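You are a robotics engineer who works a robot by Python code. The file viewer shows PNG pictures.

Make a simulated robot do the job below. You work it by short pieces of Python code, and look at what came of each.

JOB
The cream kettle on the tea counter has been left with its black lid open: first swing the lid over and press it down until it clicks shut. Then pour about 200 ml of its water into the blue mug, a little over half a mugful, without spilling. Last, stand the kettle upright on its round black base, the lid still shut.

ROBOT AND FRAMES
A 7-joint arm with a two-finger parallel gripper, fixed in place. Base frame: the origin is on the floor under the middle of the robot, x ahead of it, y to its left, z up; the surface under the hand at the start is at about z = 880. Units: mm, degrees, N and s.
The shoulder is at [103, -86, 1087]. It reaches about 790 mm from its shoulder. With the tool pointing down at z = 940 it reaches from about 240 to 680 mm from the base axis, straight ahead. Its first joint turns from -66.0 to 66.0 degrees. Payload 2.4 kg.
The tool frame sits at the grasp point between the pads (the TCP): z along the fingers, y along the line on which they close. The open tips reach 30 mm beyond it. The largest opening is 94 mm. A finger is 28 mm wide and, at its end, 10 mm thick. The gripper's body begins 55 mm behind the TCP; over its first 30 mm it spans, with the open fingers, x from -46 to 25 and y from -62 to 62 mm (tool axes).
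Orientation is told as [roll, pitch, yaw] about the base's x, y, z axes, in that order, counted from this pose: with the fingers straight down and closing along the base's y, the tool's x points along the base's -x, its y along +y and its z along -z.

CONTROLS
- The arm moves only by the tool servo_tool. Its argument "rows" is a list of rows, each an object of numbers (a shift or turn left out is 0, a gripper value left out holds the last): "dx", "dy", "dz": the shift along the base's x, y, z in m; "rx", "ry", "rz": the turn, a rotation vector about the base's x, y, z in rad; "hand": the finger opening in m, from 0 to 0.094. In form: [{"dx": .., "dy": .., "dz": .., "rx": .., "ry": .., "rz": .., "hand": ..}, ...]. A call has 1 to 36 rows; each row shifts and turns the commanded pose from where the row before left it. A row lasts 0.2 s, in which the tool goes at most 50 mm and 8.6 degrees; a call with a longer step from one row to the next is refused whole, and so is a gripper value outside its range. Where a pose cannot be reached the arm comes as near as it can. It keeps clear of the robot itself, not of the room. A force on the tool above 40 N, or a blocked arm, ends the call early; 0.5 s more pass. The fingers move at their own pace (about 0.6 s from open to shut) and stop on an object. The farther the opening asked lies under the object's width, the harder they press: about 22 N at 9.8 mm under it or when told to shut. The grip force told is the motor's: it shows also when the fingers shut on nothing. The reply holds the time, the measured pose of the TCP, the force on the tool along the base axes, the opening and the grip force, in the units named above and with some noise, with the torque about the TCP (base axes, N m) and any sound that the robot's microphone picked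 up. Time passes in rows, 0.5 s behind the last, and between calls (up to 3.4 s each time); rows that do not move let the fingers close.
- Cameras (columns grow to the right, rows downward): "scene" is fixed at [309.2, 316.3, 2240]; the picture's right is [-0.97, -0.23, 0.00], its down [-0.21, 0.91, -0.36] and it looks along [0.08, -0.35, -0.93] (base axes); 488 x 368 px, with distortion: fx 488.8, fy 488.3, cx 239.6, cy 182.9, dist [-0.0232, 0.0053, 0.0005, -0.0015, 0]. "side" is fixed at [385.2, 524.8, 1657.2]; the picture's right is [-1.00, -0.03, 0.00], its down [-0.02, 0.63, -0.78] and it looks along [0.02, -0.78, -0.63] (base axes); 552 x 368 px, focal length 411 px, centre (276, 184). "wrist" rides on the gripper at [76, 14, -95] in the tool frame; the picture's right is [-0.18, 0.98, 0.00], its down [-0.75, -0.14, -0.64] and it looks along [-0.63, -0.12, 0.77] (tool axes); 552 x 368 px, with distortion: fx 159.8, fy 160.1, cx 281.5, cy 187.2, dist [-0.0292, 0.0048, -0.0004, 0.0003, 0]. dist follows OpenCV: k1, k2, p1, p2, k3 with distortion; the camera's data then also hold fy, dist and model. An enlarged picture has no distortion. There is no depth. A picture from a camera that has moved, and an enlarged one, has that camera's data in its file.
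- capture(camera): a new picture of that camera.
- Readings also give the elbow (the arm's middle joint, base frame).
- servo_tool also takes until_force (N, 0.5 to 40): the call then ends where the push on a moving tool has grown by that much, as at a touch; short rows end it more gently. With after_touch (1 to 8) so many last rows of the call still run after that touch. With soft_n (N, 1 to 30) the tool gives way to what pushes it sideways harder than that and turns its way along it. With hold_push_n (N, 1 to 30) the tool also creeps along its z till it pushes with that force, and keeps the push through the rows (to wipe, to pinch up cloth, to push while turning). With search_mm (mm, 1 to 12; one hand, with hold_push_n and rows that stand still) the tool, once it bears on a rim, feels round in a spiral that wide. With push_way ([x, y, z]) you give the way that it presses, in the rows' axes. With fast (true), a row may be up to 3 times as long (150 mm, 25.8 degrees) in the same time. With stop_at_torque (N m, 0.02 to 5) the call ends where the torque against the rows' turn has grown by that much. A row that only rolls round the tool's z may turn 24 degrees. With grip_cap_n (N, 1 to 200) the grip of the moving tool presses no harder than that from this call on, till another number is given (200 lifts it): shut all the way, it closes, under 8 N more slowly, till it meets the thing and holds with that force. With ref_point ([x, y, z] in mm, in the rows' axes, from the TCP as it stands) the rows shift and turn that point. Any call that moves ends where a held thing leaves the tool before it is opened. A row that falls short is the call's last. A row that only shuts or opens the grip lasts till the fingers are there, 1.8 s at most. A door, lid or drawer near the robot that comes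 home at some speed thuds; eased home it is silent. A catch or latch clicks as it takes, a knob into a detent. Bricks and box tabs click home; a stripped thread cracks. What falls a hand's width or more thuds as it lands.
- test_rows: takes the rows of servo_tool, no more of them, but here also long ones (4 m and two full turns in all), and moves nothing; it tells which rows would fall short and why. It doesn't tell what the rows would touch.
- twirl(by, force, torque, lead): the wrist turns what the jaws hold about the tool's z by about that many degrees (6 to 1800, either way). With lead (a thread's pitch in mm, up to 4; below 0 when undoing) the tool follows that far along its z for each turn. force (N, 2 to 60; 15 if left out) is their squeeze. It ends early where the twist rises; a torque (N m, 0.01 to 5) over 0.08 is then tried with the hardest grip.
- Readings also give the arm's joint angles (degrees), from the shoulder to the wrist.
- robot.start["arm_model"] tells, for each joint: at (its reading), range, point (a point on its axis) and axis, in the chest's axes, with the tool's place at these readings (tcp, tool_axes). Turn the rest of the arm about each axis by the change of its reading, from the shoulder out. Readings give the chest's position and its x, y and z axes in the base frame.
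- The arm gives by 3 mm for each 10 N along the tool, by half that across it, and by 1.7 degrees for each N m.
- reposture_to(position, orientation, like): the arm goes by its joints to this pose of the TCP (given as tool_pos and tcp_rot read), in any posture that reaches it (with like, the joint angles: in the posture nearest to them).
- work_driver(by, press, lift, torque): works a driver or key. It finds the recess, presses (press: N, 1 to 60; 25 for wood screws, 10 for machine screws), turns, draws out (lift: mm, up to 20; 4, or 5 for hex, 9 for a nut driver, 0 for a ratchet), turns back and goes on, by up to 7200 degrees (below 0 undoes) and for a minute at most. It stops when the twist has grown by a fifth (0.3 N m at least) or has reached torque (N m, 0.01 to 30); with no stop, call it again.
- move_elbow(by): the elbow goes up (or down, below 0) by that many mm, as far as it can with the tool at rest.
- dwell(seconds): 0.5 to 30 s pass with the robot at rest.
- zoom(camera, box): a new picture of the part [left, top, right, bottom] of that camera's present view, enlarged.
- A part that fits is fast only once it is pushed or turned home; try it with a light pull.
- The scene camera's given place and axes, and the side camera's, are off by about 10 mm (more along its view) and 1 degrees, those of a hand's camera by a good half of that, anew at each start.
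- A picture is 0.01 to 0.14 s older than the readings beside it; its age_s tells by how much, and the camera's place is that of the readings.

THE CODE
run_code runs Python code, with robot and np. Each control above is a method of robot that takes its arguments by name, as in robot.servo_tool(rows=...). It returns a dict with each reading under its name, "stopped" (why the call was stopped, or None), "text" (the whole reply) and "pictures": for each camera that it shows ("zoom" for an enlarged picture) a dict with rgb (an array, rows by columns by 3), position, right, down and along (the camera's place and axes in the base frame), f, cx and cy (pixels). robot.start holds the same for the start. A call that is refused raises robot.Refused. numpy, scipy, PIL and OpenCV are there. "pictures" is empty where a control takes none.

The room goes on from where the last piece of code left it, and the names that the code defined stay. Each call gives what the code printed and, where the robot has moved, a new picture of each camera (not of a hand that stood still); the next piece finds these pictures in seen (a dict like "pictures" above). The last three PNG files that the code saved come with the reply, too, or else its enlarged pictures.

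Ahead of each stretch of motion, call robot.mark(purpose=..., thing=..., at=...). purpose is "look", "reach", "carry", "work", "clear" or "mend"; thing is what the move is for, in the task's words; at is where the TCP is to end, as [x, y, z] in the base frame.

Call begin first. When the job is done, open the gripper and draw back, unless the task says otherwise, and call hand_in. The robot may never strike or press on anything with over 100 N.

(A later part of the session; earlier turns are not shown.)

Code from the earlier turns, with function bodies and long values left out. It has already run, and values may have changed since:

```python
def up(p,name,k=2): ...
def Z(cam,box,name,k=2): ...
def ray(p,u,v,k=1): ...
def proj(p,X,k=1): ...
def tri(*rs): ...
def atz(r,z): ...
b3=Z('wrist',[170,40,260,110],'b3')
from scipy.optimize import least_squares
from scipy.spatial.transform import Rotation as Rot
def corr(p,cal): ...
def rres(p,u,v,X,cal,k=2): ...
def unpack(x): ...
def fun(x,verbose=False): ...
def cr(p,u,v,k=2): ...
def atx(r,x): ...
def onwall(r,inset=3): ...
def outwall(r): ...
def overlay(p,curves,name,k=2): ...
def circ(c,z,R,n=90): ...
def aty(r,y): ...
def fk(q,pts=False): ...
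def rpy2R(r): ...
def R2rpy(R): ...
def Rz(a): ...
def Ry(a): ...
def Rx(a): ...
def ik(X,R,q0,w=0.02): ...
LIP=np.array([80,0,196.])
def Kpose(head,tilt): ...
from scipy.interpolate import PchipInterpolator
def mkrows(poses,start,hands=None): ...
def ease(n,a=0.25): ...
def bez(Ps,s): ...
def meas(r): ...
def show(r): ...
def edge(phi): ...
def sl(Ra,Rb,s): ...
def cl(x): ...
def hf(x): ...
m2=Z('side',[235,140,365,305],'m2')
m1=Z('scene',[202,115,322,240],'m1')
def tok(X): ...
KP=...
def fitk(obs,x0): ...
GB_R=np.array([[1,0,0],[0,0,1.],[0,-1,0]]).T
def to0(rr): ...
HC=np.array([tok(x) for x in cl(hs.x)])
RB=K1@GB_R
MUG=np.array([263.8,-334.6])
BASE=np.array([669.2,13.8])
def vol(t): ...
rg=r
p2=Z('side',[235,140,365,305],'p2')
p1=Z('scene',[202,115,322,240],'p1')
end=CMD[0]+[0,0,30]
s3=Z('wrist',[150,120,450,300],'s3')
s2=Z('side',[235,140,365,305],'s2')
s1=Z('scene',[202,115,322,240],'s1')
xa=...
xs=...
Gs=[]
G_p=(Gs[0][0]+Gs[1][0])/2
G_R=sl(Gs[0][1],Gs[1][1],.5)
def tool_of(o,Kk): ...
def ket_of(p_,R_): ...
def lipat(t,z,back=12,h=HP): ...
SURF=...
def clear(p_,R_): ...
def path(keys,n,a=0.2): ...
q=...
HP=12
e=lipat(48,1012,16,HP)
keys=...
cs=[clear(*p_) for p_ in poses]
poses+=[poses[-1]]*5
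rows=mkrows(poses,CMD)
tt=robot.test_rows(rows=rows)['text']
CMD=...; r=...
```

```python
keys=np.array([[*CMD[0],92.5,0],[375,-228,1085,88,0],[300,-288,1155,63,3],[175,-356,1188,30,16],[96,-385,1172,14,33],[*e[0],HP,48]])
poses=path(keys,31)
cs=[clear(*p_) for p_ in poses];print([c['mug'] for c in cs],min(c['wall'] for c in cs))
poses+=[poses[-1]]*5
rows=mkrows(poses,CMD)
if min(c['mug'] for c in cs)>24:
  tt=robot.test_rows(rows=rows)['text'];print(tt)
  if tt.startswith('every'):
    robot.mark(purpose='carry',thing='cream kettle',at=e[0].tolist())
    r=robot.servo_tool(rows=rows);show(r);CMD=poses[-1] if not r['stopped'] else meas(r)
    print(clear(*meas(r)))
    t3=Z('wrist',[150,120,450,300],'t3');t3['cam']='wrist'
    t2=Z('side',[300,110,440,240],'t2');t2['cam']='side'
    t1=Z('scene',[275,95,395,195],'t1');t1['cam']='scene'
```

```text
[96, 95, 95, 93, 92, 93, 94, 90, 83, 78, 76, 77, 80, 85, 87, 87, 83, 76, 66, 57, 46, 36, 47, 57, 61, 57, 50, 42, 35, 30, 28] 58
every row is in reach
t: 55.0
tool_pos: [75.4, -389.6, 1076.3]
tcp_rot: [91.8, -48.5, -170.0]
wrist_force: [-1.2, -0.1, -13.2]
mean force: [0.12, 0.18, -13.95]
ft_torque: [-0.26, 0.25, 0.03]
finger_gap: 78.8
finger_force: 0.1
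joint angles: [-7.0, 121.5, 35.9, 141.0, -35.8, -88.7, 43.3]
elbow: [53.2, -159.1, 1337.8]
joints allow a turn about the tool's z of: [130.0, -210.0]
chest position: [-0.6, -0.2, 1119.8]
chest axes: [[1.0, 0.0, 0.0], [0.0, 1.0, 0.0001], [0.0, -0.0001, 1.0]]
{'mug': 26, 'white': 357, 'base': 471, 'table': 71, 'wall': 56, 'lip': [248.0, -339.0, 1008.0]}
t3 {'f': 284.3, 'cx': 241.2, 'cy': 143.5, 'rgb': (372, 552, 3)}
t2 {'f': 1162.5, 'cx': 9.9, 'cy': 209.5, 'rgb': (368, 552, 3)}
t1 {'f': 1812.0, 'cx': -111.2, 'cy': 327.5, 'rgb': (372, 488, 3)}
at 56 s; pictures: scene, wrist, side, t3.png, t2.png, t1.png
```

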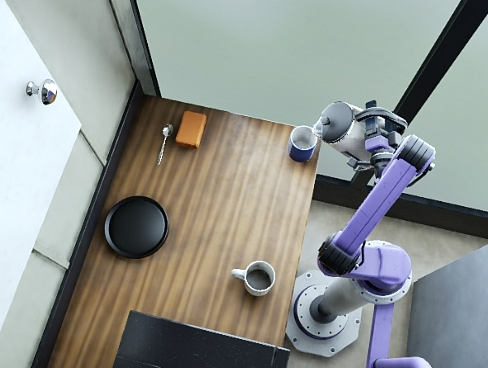

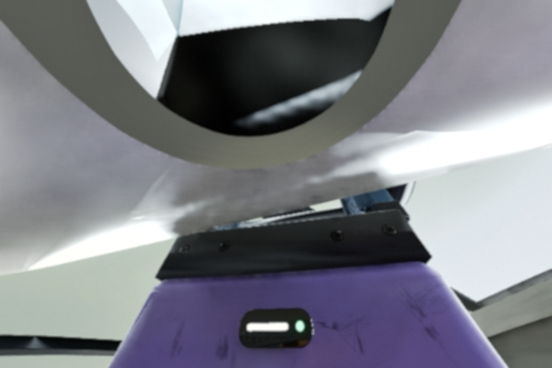

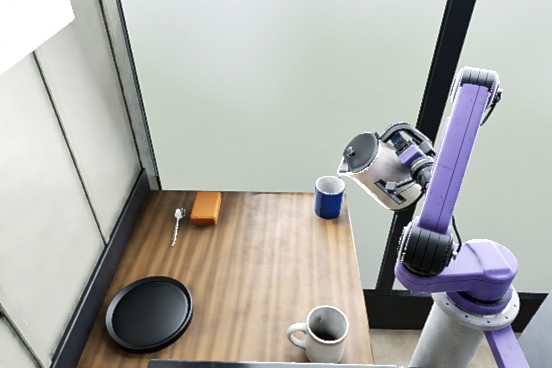

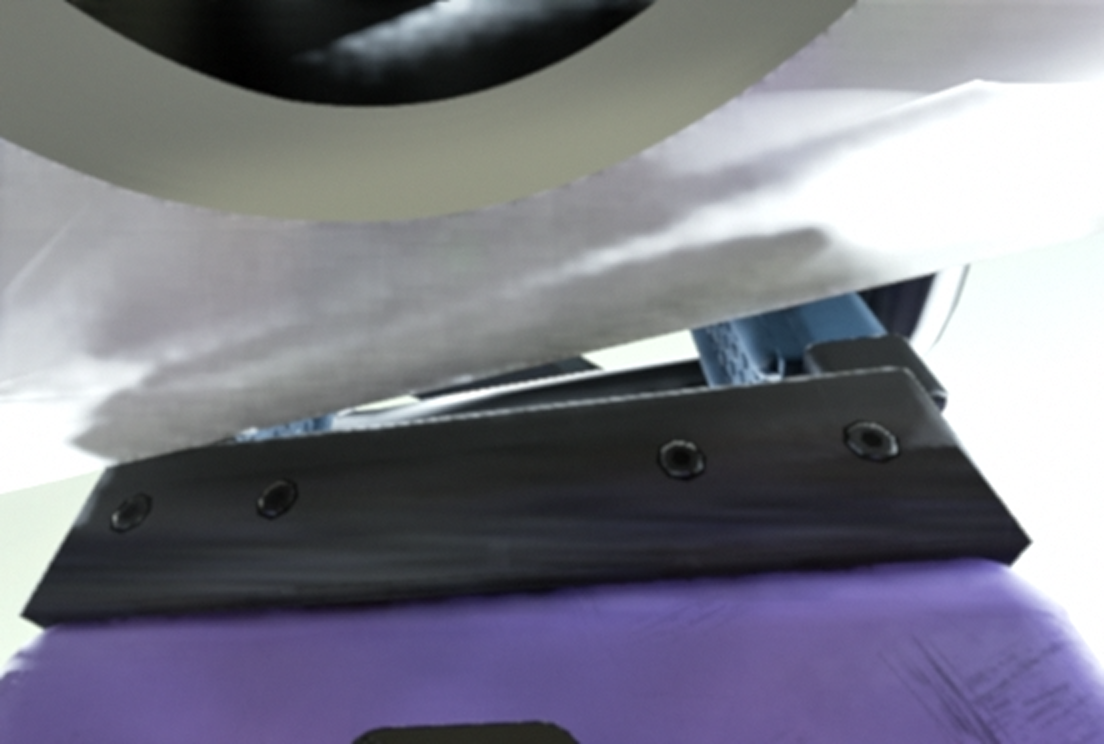

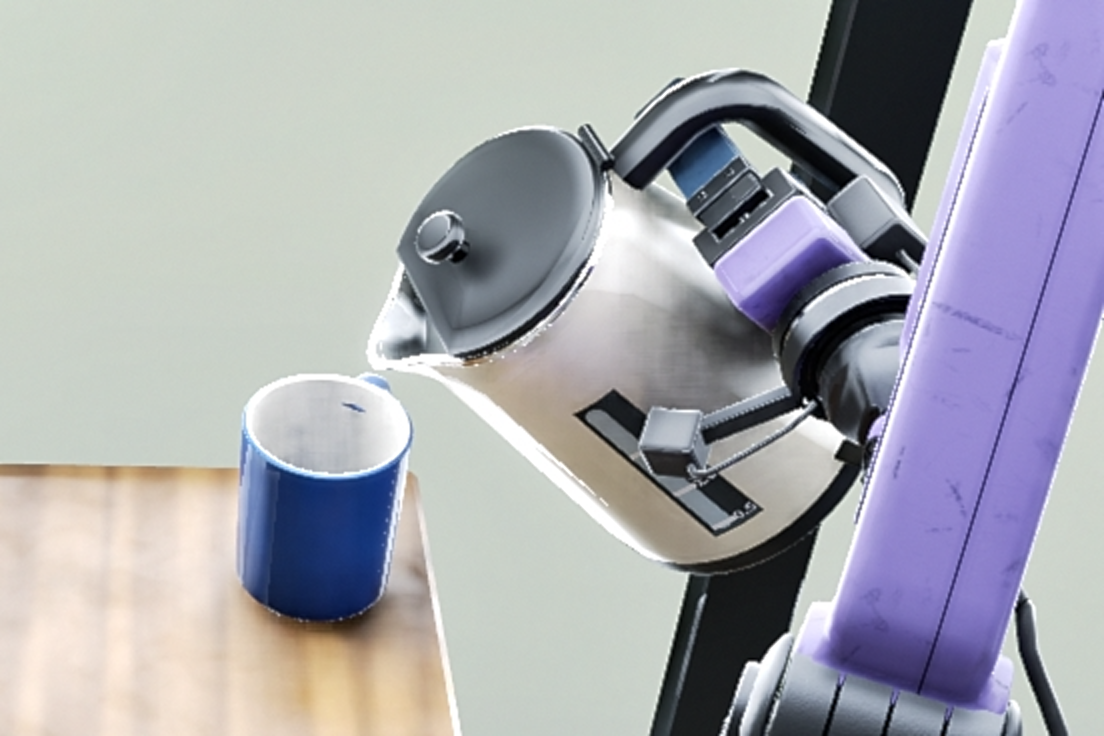

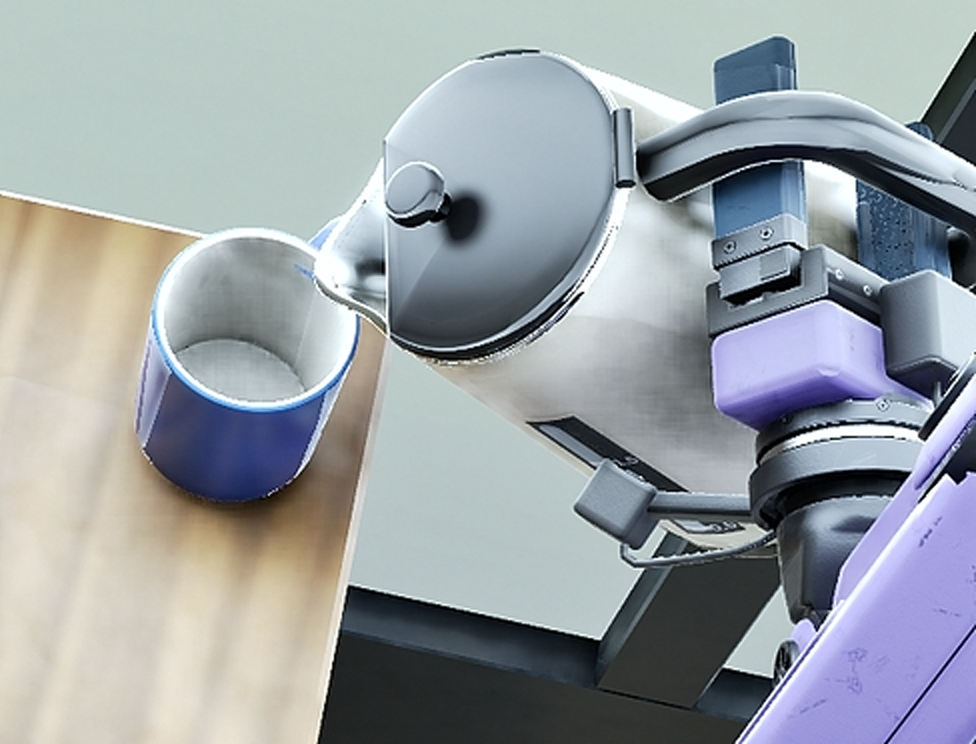

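```python
print('lip',tri(cr(t1,316,268),cr(t2,370,358)),'knob',tri(cr(t1,416,193),cr(t2,440,237)))
o,Kk=ket_of(*meas(r));print(o+Kk@LIP,o+Kk@KP['knob'])
u1=Z('scene',[280,118,330,168],'u1');u1['cam']='scene'
u2=Z('side',[305,162,365,222],'u2');u2['cam']='side'
cv=[(circ(MUG,974,39.8),(255,0,0)),(circ(MUG,974,36),(0,160,0)),(circ(MUG,886,36),(255,0,255)),(circ(MUG,880,39.8),(255,255,0)),(circ(MUG,935,36),(255,120,0))]
overlay(u1,cv,'ov1')
```

```text
lip (array([ 246.4, -343.2, 1007.6]), [0.5, 0.5]) knob (array([ 220.6, -346.1, 1073.9]), [0.1, 0.1])
[ 247.99384785 -339.19241524 1007.7402687 ] [ 222.49326392 -344.80531516 1074.3521598 ]
u1 {'f': 3627.1, 'cx': -242.3, 'cy': 482.9, 'rgb': (372, 488, 3)}
u2 {'f': 2518.7, 'cx': -85.9, 'cy': 134.9, 'rgb': (368, 552, 3)}
at 58 s; pictures: u1.png, u2.png, ov1.png
```

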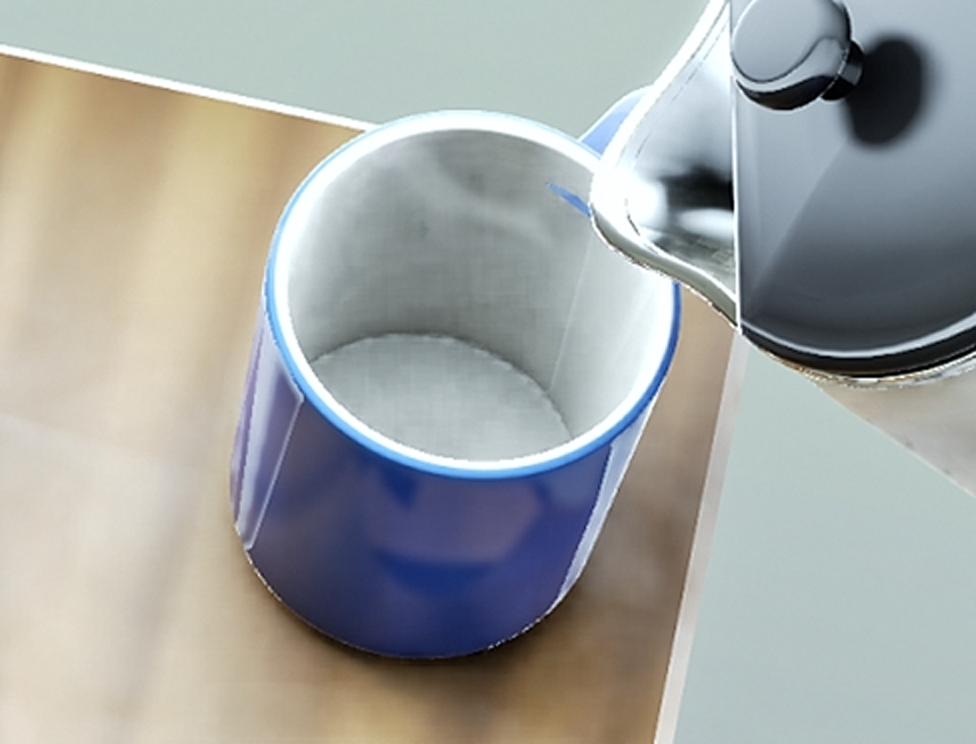

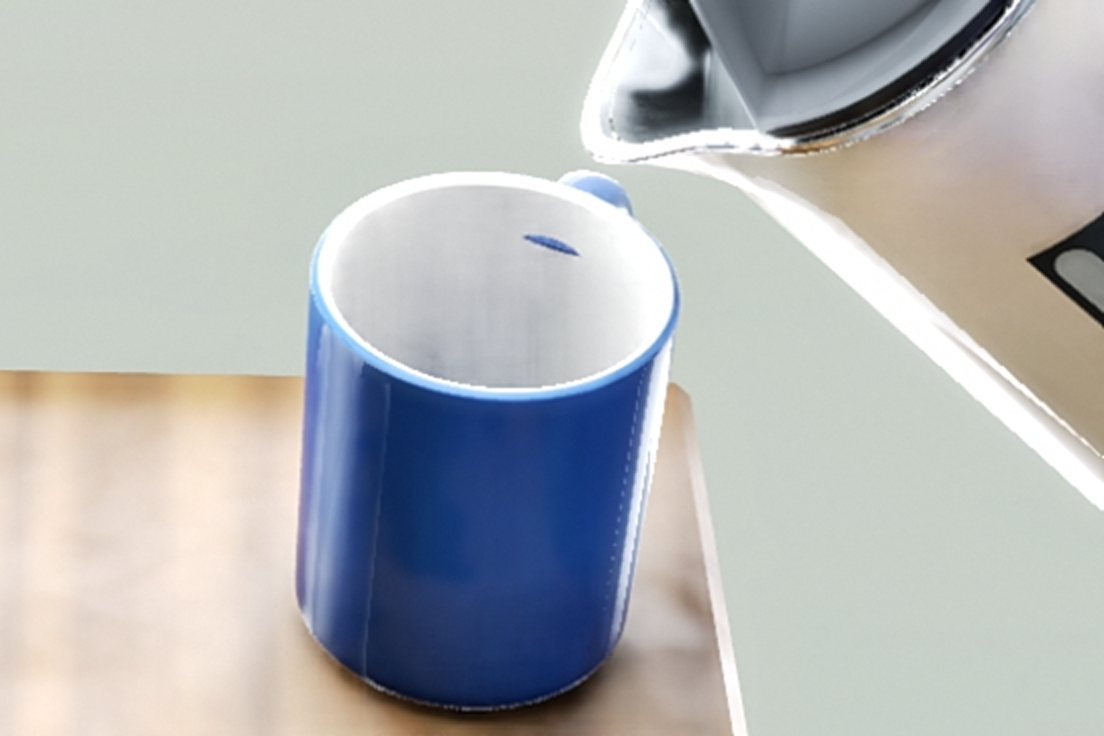

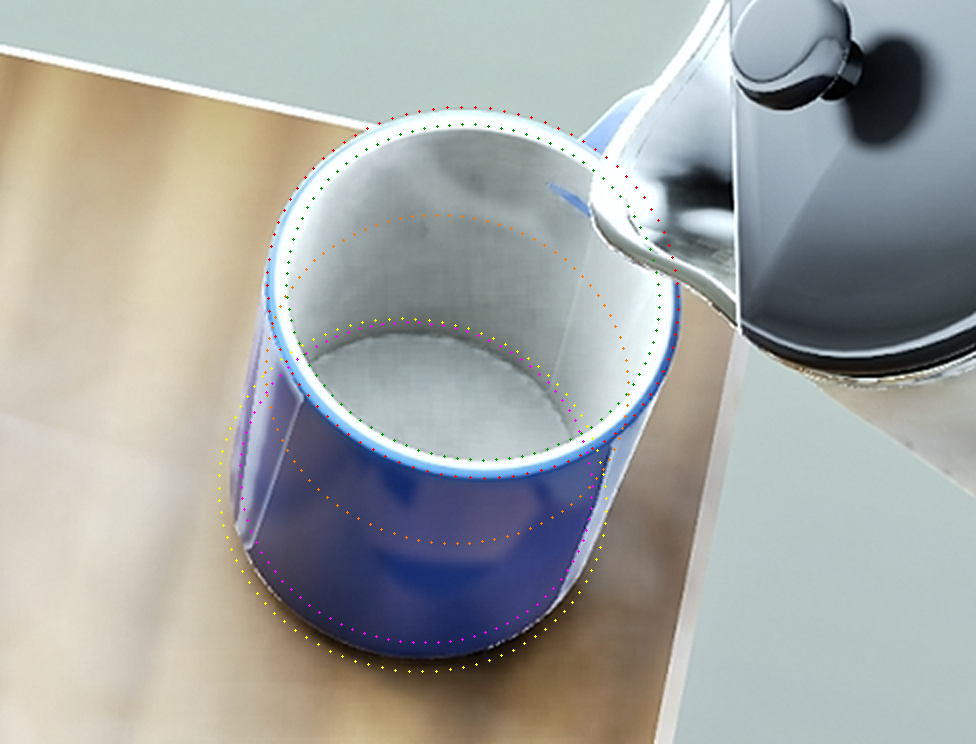

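```python
def fitc(obs,x0):
    f=lambda x:[np.hypot(*(atz(cr(p,u,v),x[2])[:2]-x[:2]))-x[3] for p,l in obs for u,v in l]+[(x[0]-MUG[0])*2,(x[1]-MUG[1])*2]
    s=least_squares(f,x0);return s.x.round(1),np.abs(s.fun).max().round(1)
print('floor',fitc([(b3,[(533,228),(497,290),(490,345),(510,425),(570,490),(650,521)]),(u1,[(315,358),(360,338),(410,334),(480,348),(540,385),(570,435)])],[*MUG,886,34]))
OFF=np.array([2,4.5,4.])
def pour(t,z,back=14):
    p_,R_=lipat(t,z,back,HP);return p_+OFF,R_
poses=[]
for s in ease(8,0.3):
    p_,R_=lipat(48+14*s,1012+(994-1012)*s,16-2*s,HP);poses.append((p_+OFF*s,R_))
print([clear(p_-OFF,R_)['mug'] for p_,R_ in poses])
poses+=[poses[-1]]*5
robot.mark(purpose='work',thing='pour water into the blue mug',at=pour(72,992)[0].tolist())
r=robot.servo_tool(rows=mkrows(poses,CMD));show(r);CMD=poses[-1] if not r['stopped'] else meas(r)
def tiltof(r):
    o,Kk=ket_of(*meas(r));return round(np.degrees(np.arccos(Kk[2,2])),1)
print(tiltof(r),clear(*meas(r)))
v1=Z('scene',[283,115,338,168],'v1');v1['cam']='scene'
v2=Z('side',[305,155,375,222],'v2');v2['cam']='side'
```

```text
floor (array([ 263.8, -334.7,  885.5,   34.1]), np.float64(1.6))
[27, 27, 26, 26, 24, 22, 21, 20]
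t: 61.0
tool_pos: [99.5, -379.2, 1104.5]
tcp_rot: [92.5, -61.9, -170.6]
wrist_force: [0.0, -0.7, -14.4]
mean force: [0.08, 0.03, -13.46]
ft_torque: [-0.21, -0.01, -0.02]
finger_gap: 78.8
finger_force: 0.0
joint angles: [-10.0, 119.0, 28.1, 144.4, -30.9, -84.8, 31.9]
elbow: [80.7, -127.9, 1364.4]
joints allow a turn about the tool's z of: [140.0, -200.0]
chest position: [-0.6, -0.2, 1119.8]
chest axes: [[1.0, 0.0, 0.0], [0.0, 1.0, 0.0001], [0.0, -0.0001, 1.0]]
61.7 {'mug': 22, 'white': 345, 'base': 462, 'table': 87, 'wall': 61, 'lip': [252.0, -333.0, 996.0]}
v1 {'f': 3418.4, 'cx': -252.8, 'cy': 476.6, 'rgb': (372, 488, 3)}
v2 {'f': 2255.5, 'cx': -75.5, 'cy': 159.3, 'rgb': (368, 552, 3)}
at 61 s; pictures: scene, wrist, side, v1.png, v2.png
```

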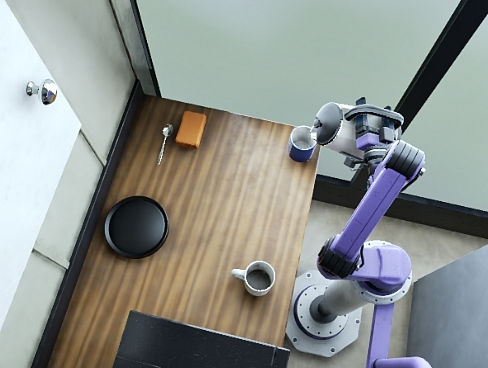

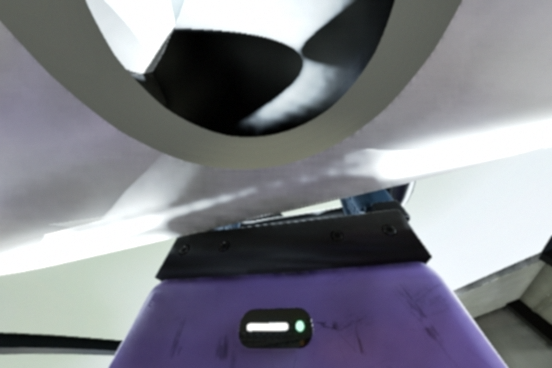

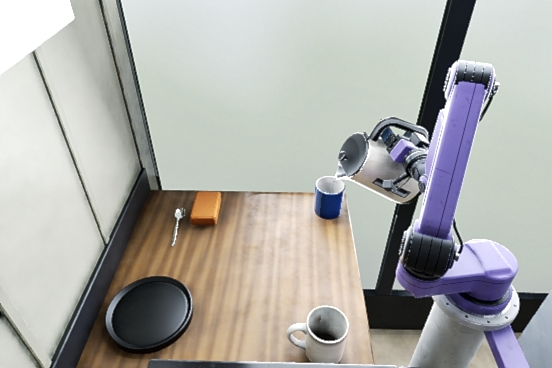

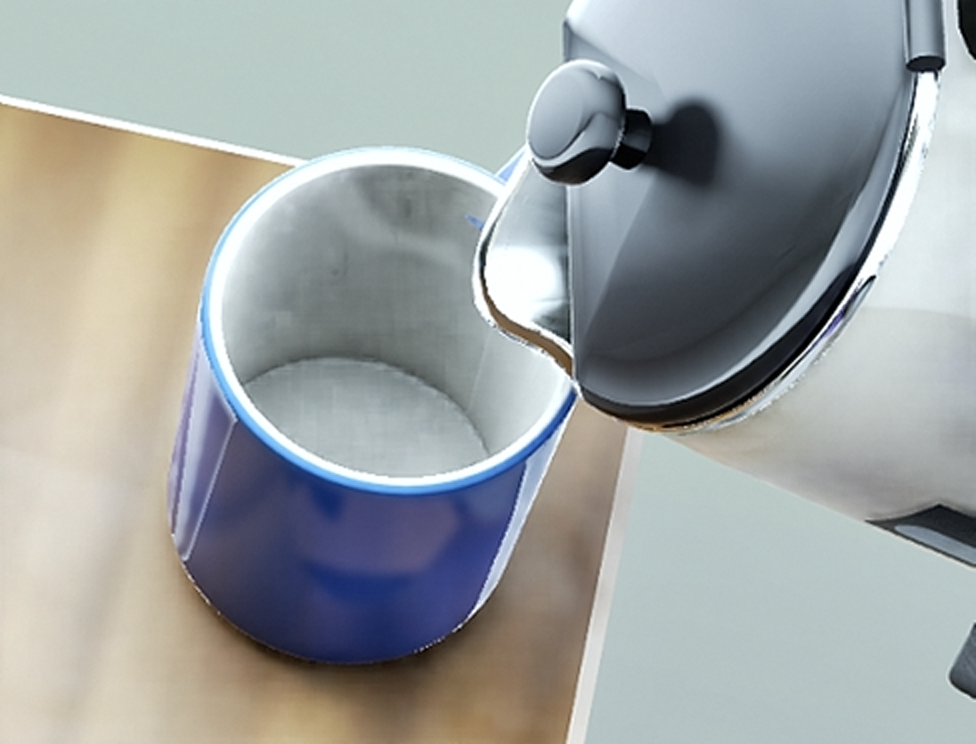

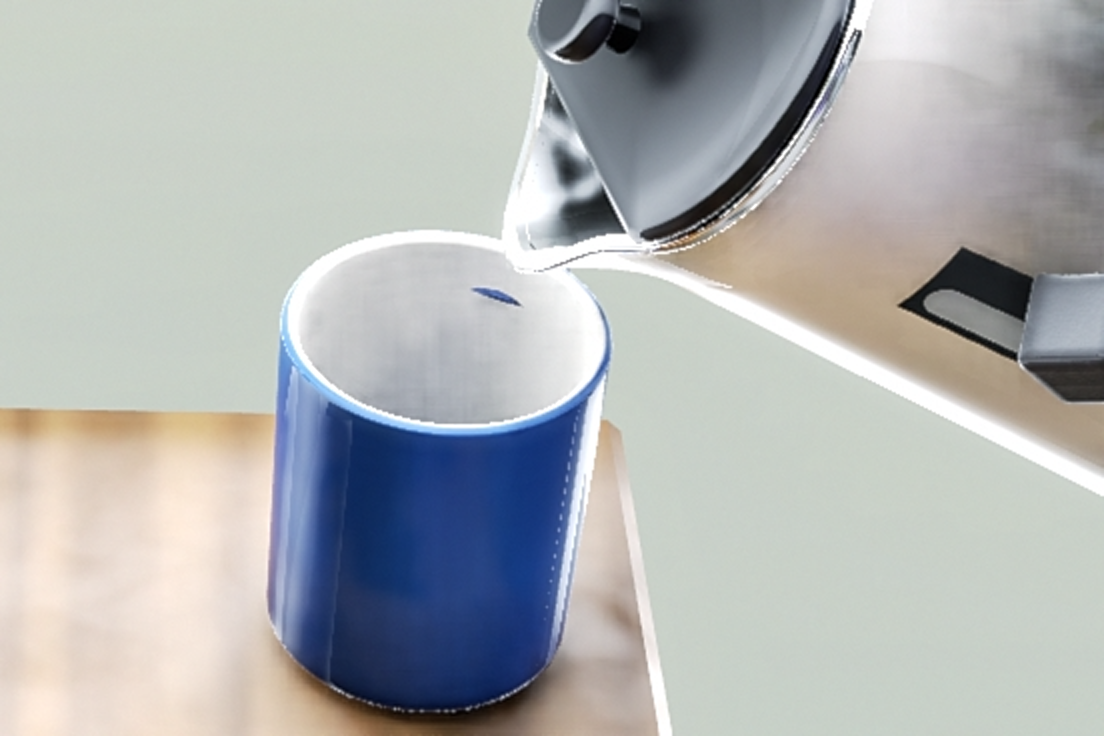

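```python
print('lip',tri(cr(v1,477,283),cr(v2,507,250)))
tt=robot.test_rows(rows=mkrows([pour(t,993) for t in np.arange(64,84,2)],CMD))['text'];print(tt)
TC=62
def tilt_to(t1,n,hold=6,z=993):
    global r,CMD,TC
    poses=[pour(TC+(t1-TC)*s,z) for s in ease(n,0.3)];poses+=[poses[-1]]*hold
    r=robot.servo_tool(rows=mkrows(poses,CMD));show(r);CMD=poses[-1] if not r['stopped'] else meas(r);TC=t1
    print(tiltof(r),clear(*meas(r)))
def look(n):
    a=Z('scene',[283,115,338,168],n+'1');a['cam']='scene'
    b=Z('side',[305,155,375,222],n+'2');b['cam']='side'
    return a,b
if tt.startswith('every'):
    tilt_to(67,5);w1,w2=look('w')
```

```text
lip (array([ 250.8, -332.2, 1000.5]), [0.4, 0.4])
every row is in reach
t: 65.8
tool_pos: [109.9, -379.0, 1117.6]
tcp_rot: [92.7, -66.7, -170.8]
wrist_force: [-0.3, 0.8, -14.1]
mean force: [0.02, -0.04, -13.77]
ft_torque: [-0.22, -0.13, 0.0]
finger_gap: 78.9
finger_force: 0.0
joint angles: [-11.0, 117.3, 24.7, 145.2, -28.3, -82.2, 28.0]
elbow: [91.0, -113.2, 1370.0]
joints allow a turn about the tool's z of: [140.0, -200.0]
chest position: [-0.6, -0.2, 1119.8]
chest axes: [[1.0, 0.0, 0.0], [0.0, 1.0, 0.0001], [0.0, -0.0001, 1.0]]
66.5 {'mug': 23, 'white': 345, 'base': 462, 'table': 96, 'wall': 59, 'lip': [253.0, -335.0, 997.0]}
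w1 {'f': 3418.4, 'cx': -252.8, 'cy': 476.6, 'rgb': (372, 488, 3)}
w2 {'f': 2255.5, 'cx': -75.5, 'cy': 159.3, 'rgb': (368, 552, 3)}
at 66 s; pictures: scene, wrist, side, w1.png, w2.png
```

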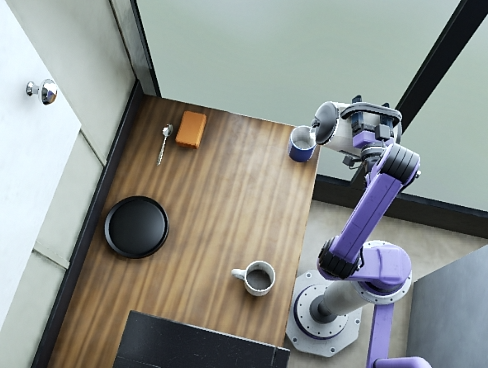

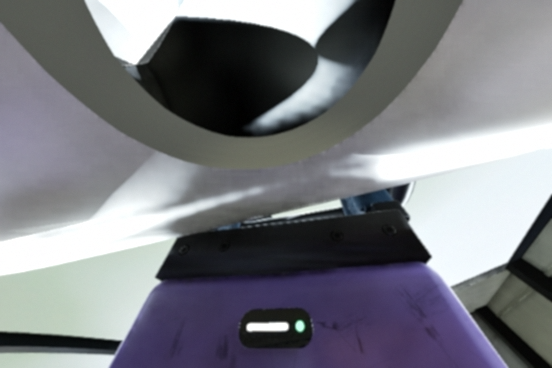

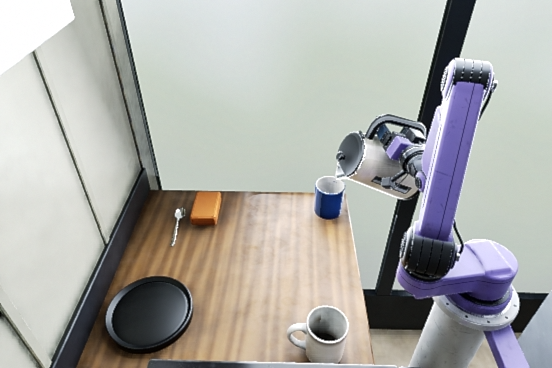

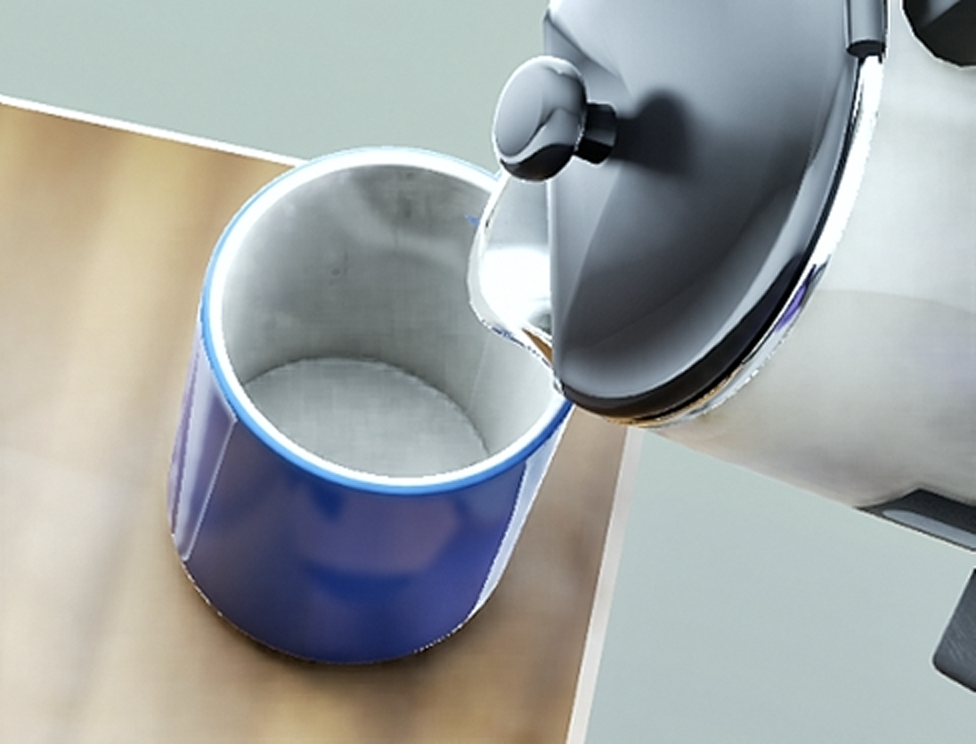

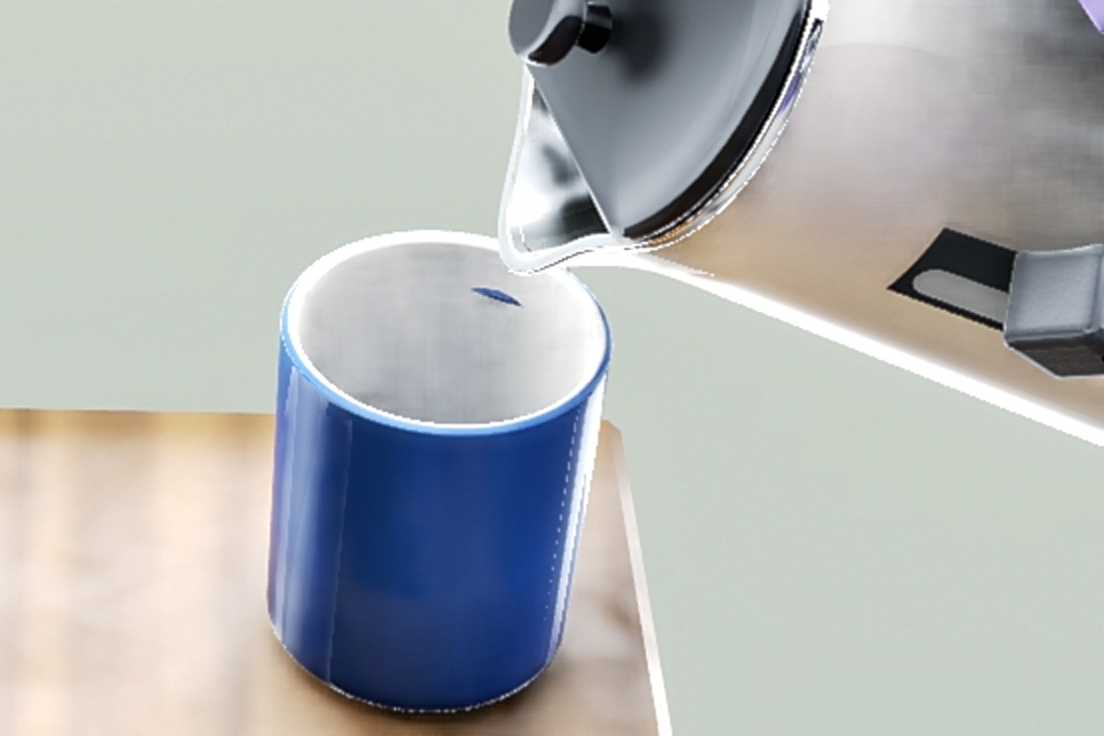

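```python
tilt_to(72,5,z=991);x1,x2=look('x')
```

```text
t: 70.6
tool_pos: [121.1, -375.5, 1127.0]
tcp_rot: [93.0, -71.7, -171.2]
wrist_force: [0.5, -0.8, -14.3]
mean force: [0.14, -0.11, -13.71]
ft_torque: [-0.18, -0.23, 0.01]
finger_gap: 78.9
finger_force: 0.0
joint angles: [-12.0, 115.3, 21.6, 146.0, -25.3, -79.8, 23.5]
elbow: [101.0, -100.2, 1382.6]
joints allow a turn about the tool's z of: [140.0, -190.0]
chest position: [-0.6, -0.2, 1119.8]
chest axes: [[1.0, 0.0, 0.0], [0.0, 1.0, 0.0001], [0.0, -0.0001, 1.0]]
71.5 {'mug': 19, 'white': 342, 'base': 461, 'table': 102, 'wall': 61, 'lip': [253.0, -333.0, 993.0]}
x1 {'f': 3418.4, 'cx': -252.8, 'cy': 476.6, 'rgb': (372, 488, 3)}
x2 {'f': 2255.5, 'cx': -75.5, 'cy': 159.3, 'rgb': (368, 552, 3)}
at 71 s; pictures: scene, wrist, side, x1.png, x2.png
```

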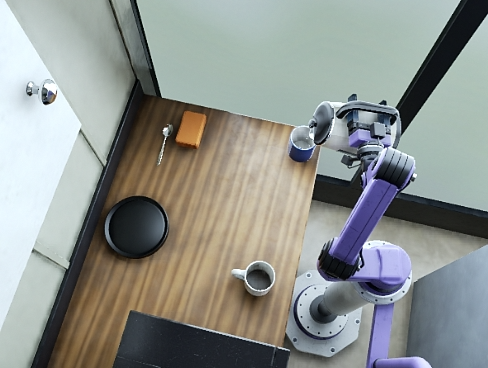

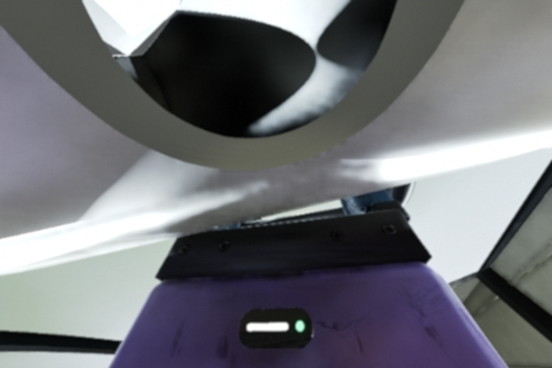

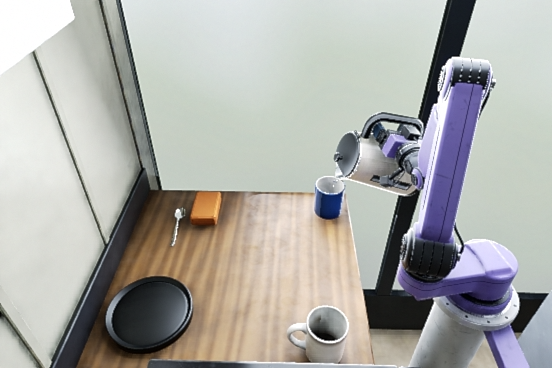

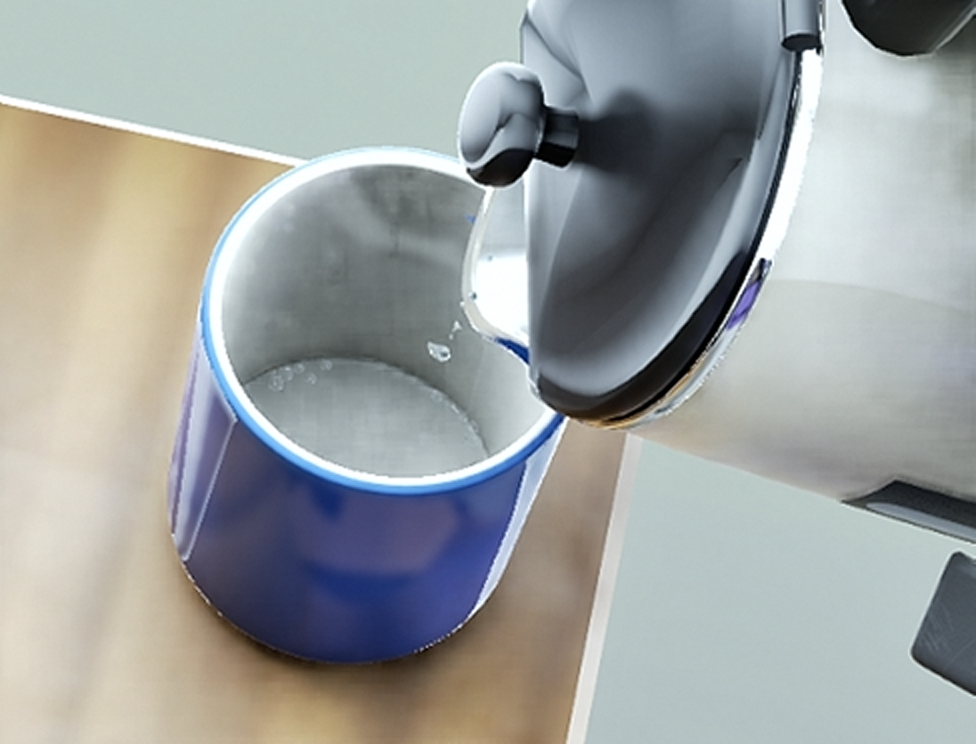

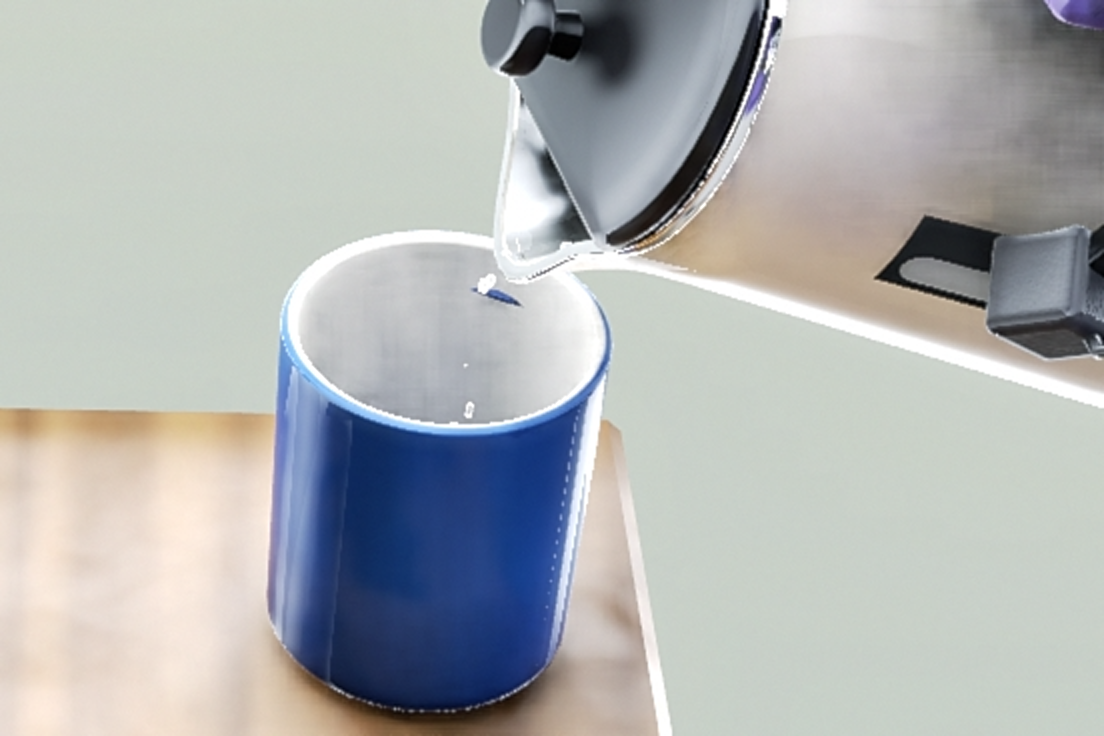

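```python
robot.mark(purpose='work',thing='pour water into the blue mug',at=pour(78,991)[0].tolist())
OFF=np.array([0.5,3.5,4.])
tilt_to(76,8,hold=10,z=991);y1,y2=look('y')
```

```text
t: 74.8
tool_pos: [129.8, -374.4, 1136.5]
tcp_rot: [95.0, -75.5, -172.9]
wrist_force: [0.8, -0.2, -14.1]
mean force: [-0.16, 0.08, -13.24]
ft_torque: [-0.17, -0.26, 0.02]
finger_gap: 78.9
finger_force: 0.2
joint angles: [-12.6, 114.2, 19.3, 146.2, -24.1, -78.0, 20.3]
elbow: [108.4, -89.3, 1386.8]
joints allow a turn about the tool's z of: [150.0, -190.0]
chest position: [-0.6, -0.2, 1119.8]
chest axes: [[1.0, 0.0, 0.0], [0.0, 1.0, 0.0001], [0.0, -0.0001, 1.0]]
75.3 {'mug': 20, 'white': 342, 'base': 461, 'table': 109, 'wall': 60, 'lip': [253.0, -334.0, 994.0]}
y1 {'f': 3418.4, 'cx': -252.8, 'cy': 476.6, 'rgb': (372, 488, 3)}
y2 {'f': 2255.5, 'cx': -75.5, 'cy': 159.3, 'rgb': (368, 552, 3)}
at 75 s; pictures: scene, wrist, side, y1.png, y2.png
```

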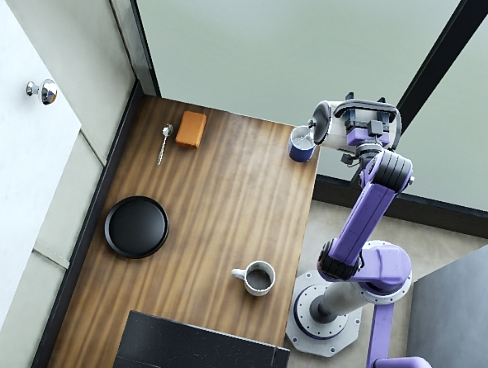

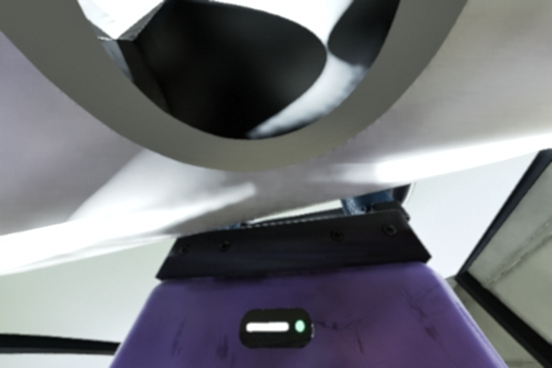

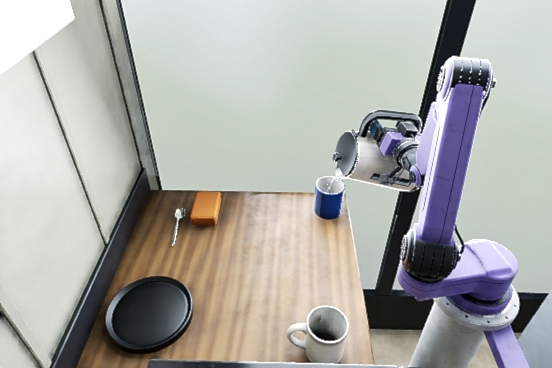

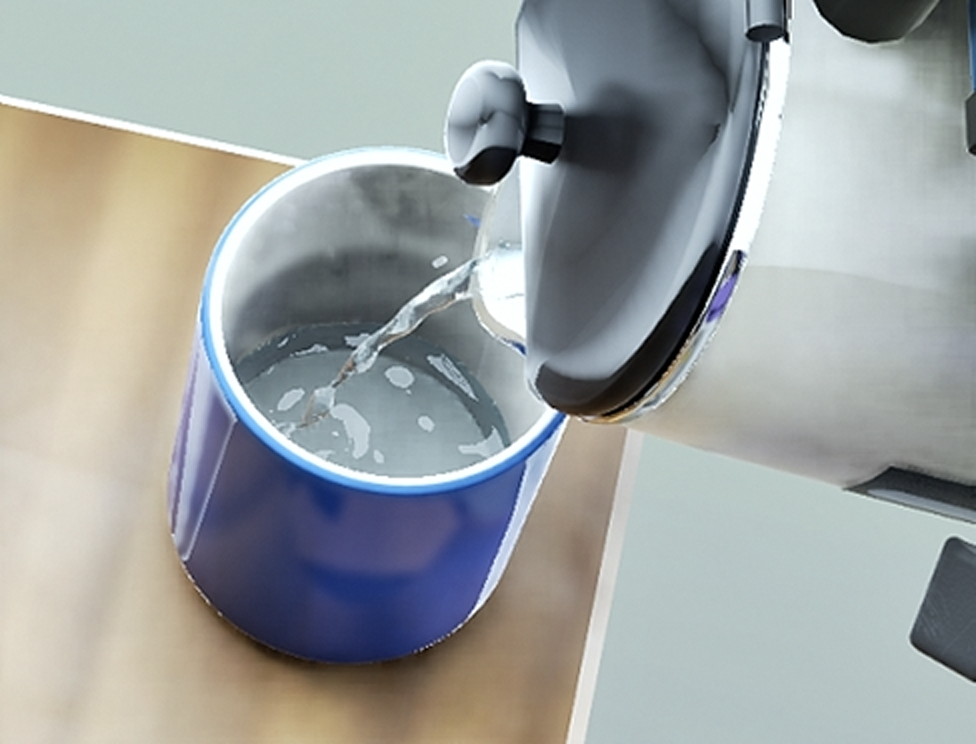

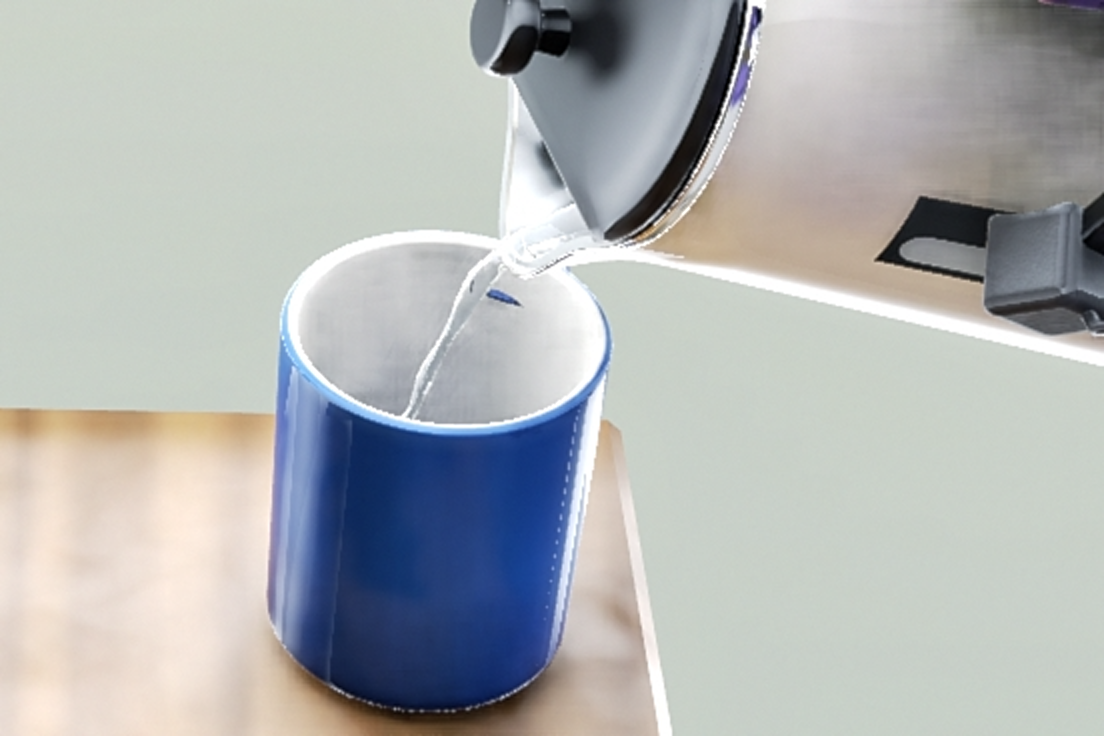

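```python
def Rm(z): return 33.6+(35.5-33.6)*(z-885.5)/88.5
def level(p,u,v):
    rr=cr(p,u,v)
    zs=np.arange(974,870,-0.1);d=np.array([np.hypot(*(atz(rr,z)[:2]-MUG))-Rm(z) for z in zs])
    i=np.where((d[:-1]<0)&(d[1:]>=0))[0][0];z=zs[i]
    return round(z,1),round(np.pi*Rm((z+885.5)/2)**2*(z-885.5)/1000)
print('floor',level(w1,335,358),level(w1,440,392),'water',level(y1,345,321),level(y1,450,352))
ya1,ya2=look('ya')
```

```text
floor (np.float64(885.2), -1) (np.float64(885.9), 1) water (np.float64(902.7), 62) (np.float64(904.2), 67)
ya1 {'f': 3418.4, 'cx': -252.8, 'cy': 476.6, 'rgb': (372, 488, 3)}
ya2 {'f': 2255.5, 'cx': -75.5, 'cy': 159.3, 'rgb': (368, 552, 3)}
at 79 s; pictures: ya1.png, ya2.png
```

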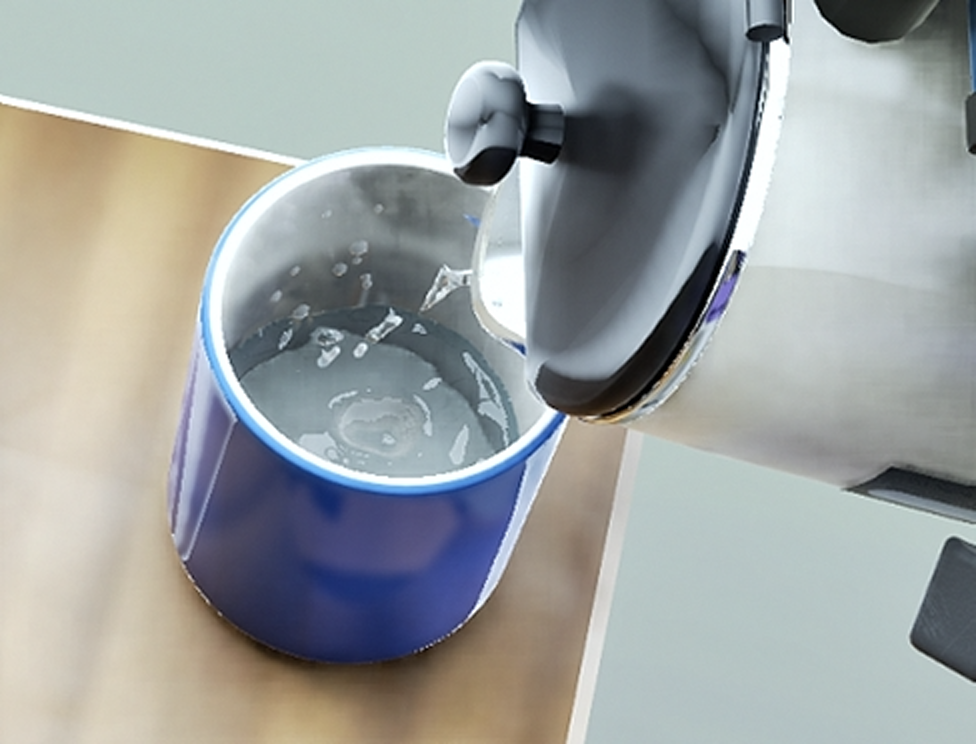

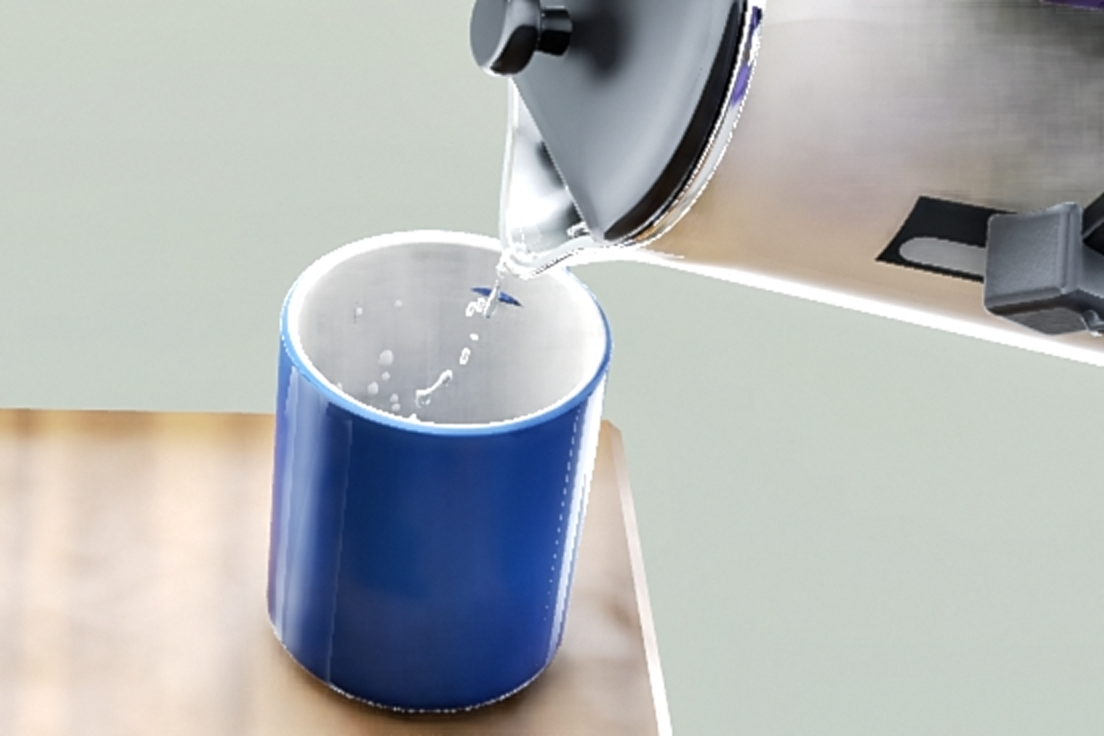

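```python
print(level(ya1,350,307),level(ya1,465,340))
tilt_to(79.7,8,hold=16,z=991);yb1,yb2=look('yb')
```

```text
(np.float64(909.3), 86) (np.float64(913.2), 100)
t: 87.5
tool_pos: [140.8, -372.4, 1145.0]
tcp_rot: [95.3, -79.2, -173.5]
wrist_force: [0.3, 0.3, -12.0]
mean force: [-0.19, 0.02, -12.28]
ft_torque: [-0.1, -0.3, 0.04]
finger_gap: 79.2
finger_force: 0.1
joint angles: [-19.5, 116.6, 18.2, 143.7, -19.7, -73.8, 16.8]
elbow: [110.3, -71.0, 1390.2]
joints allow a turn about the tool's z of: [150.0, -180.0]
chest position: [-0.6, -0.2, 1119.8]
chest axes: [[1.0, 0.0, 0.0], [0.0, 1.0, 0.0001], [0.0, -0.0001, 1.0]]
79.0 {'mug': 21, 'white': 340, 'base': 458, 'table': 114, 'wall': 61, 'lip': [255.0, -334.0, 995.0]}
yb1 {'f': 3418.4, 'cx': -252.8, 'cy': 476.6, 'rgb': (372, 488, 3)}
yb2 {'f': 2255.5, 'cx': -75.5, 'cy': 159.3, 'rgb': (368, 552, 3)}
at 88 s; pictures: scene, wrist, side, yb1.png, yb2.png
```

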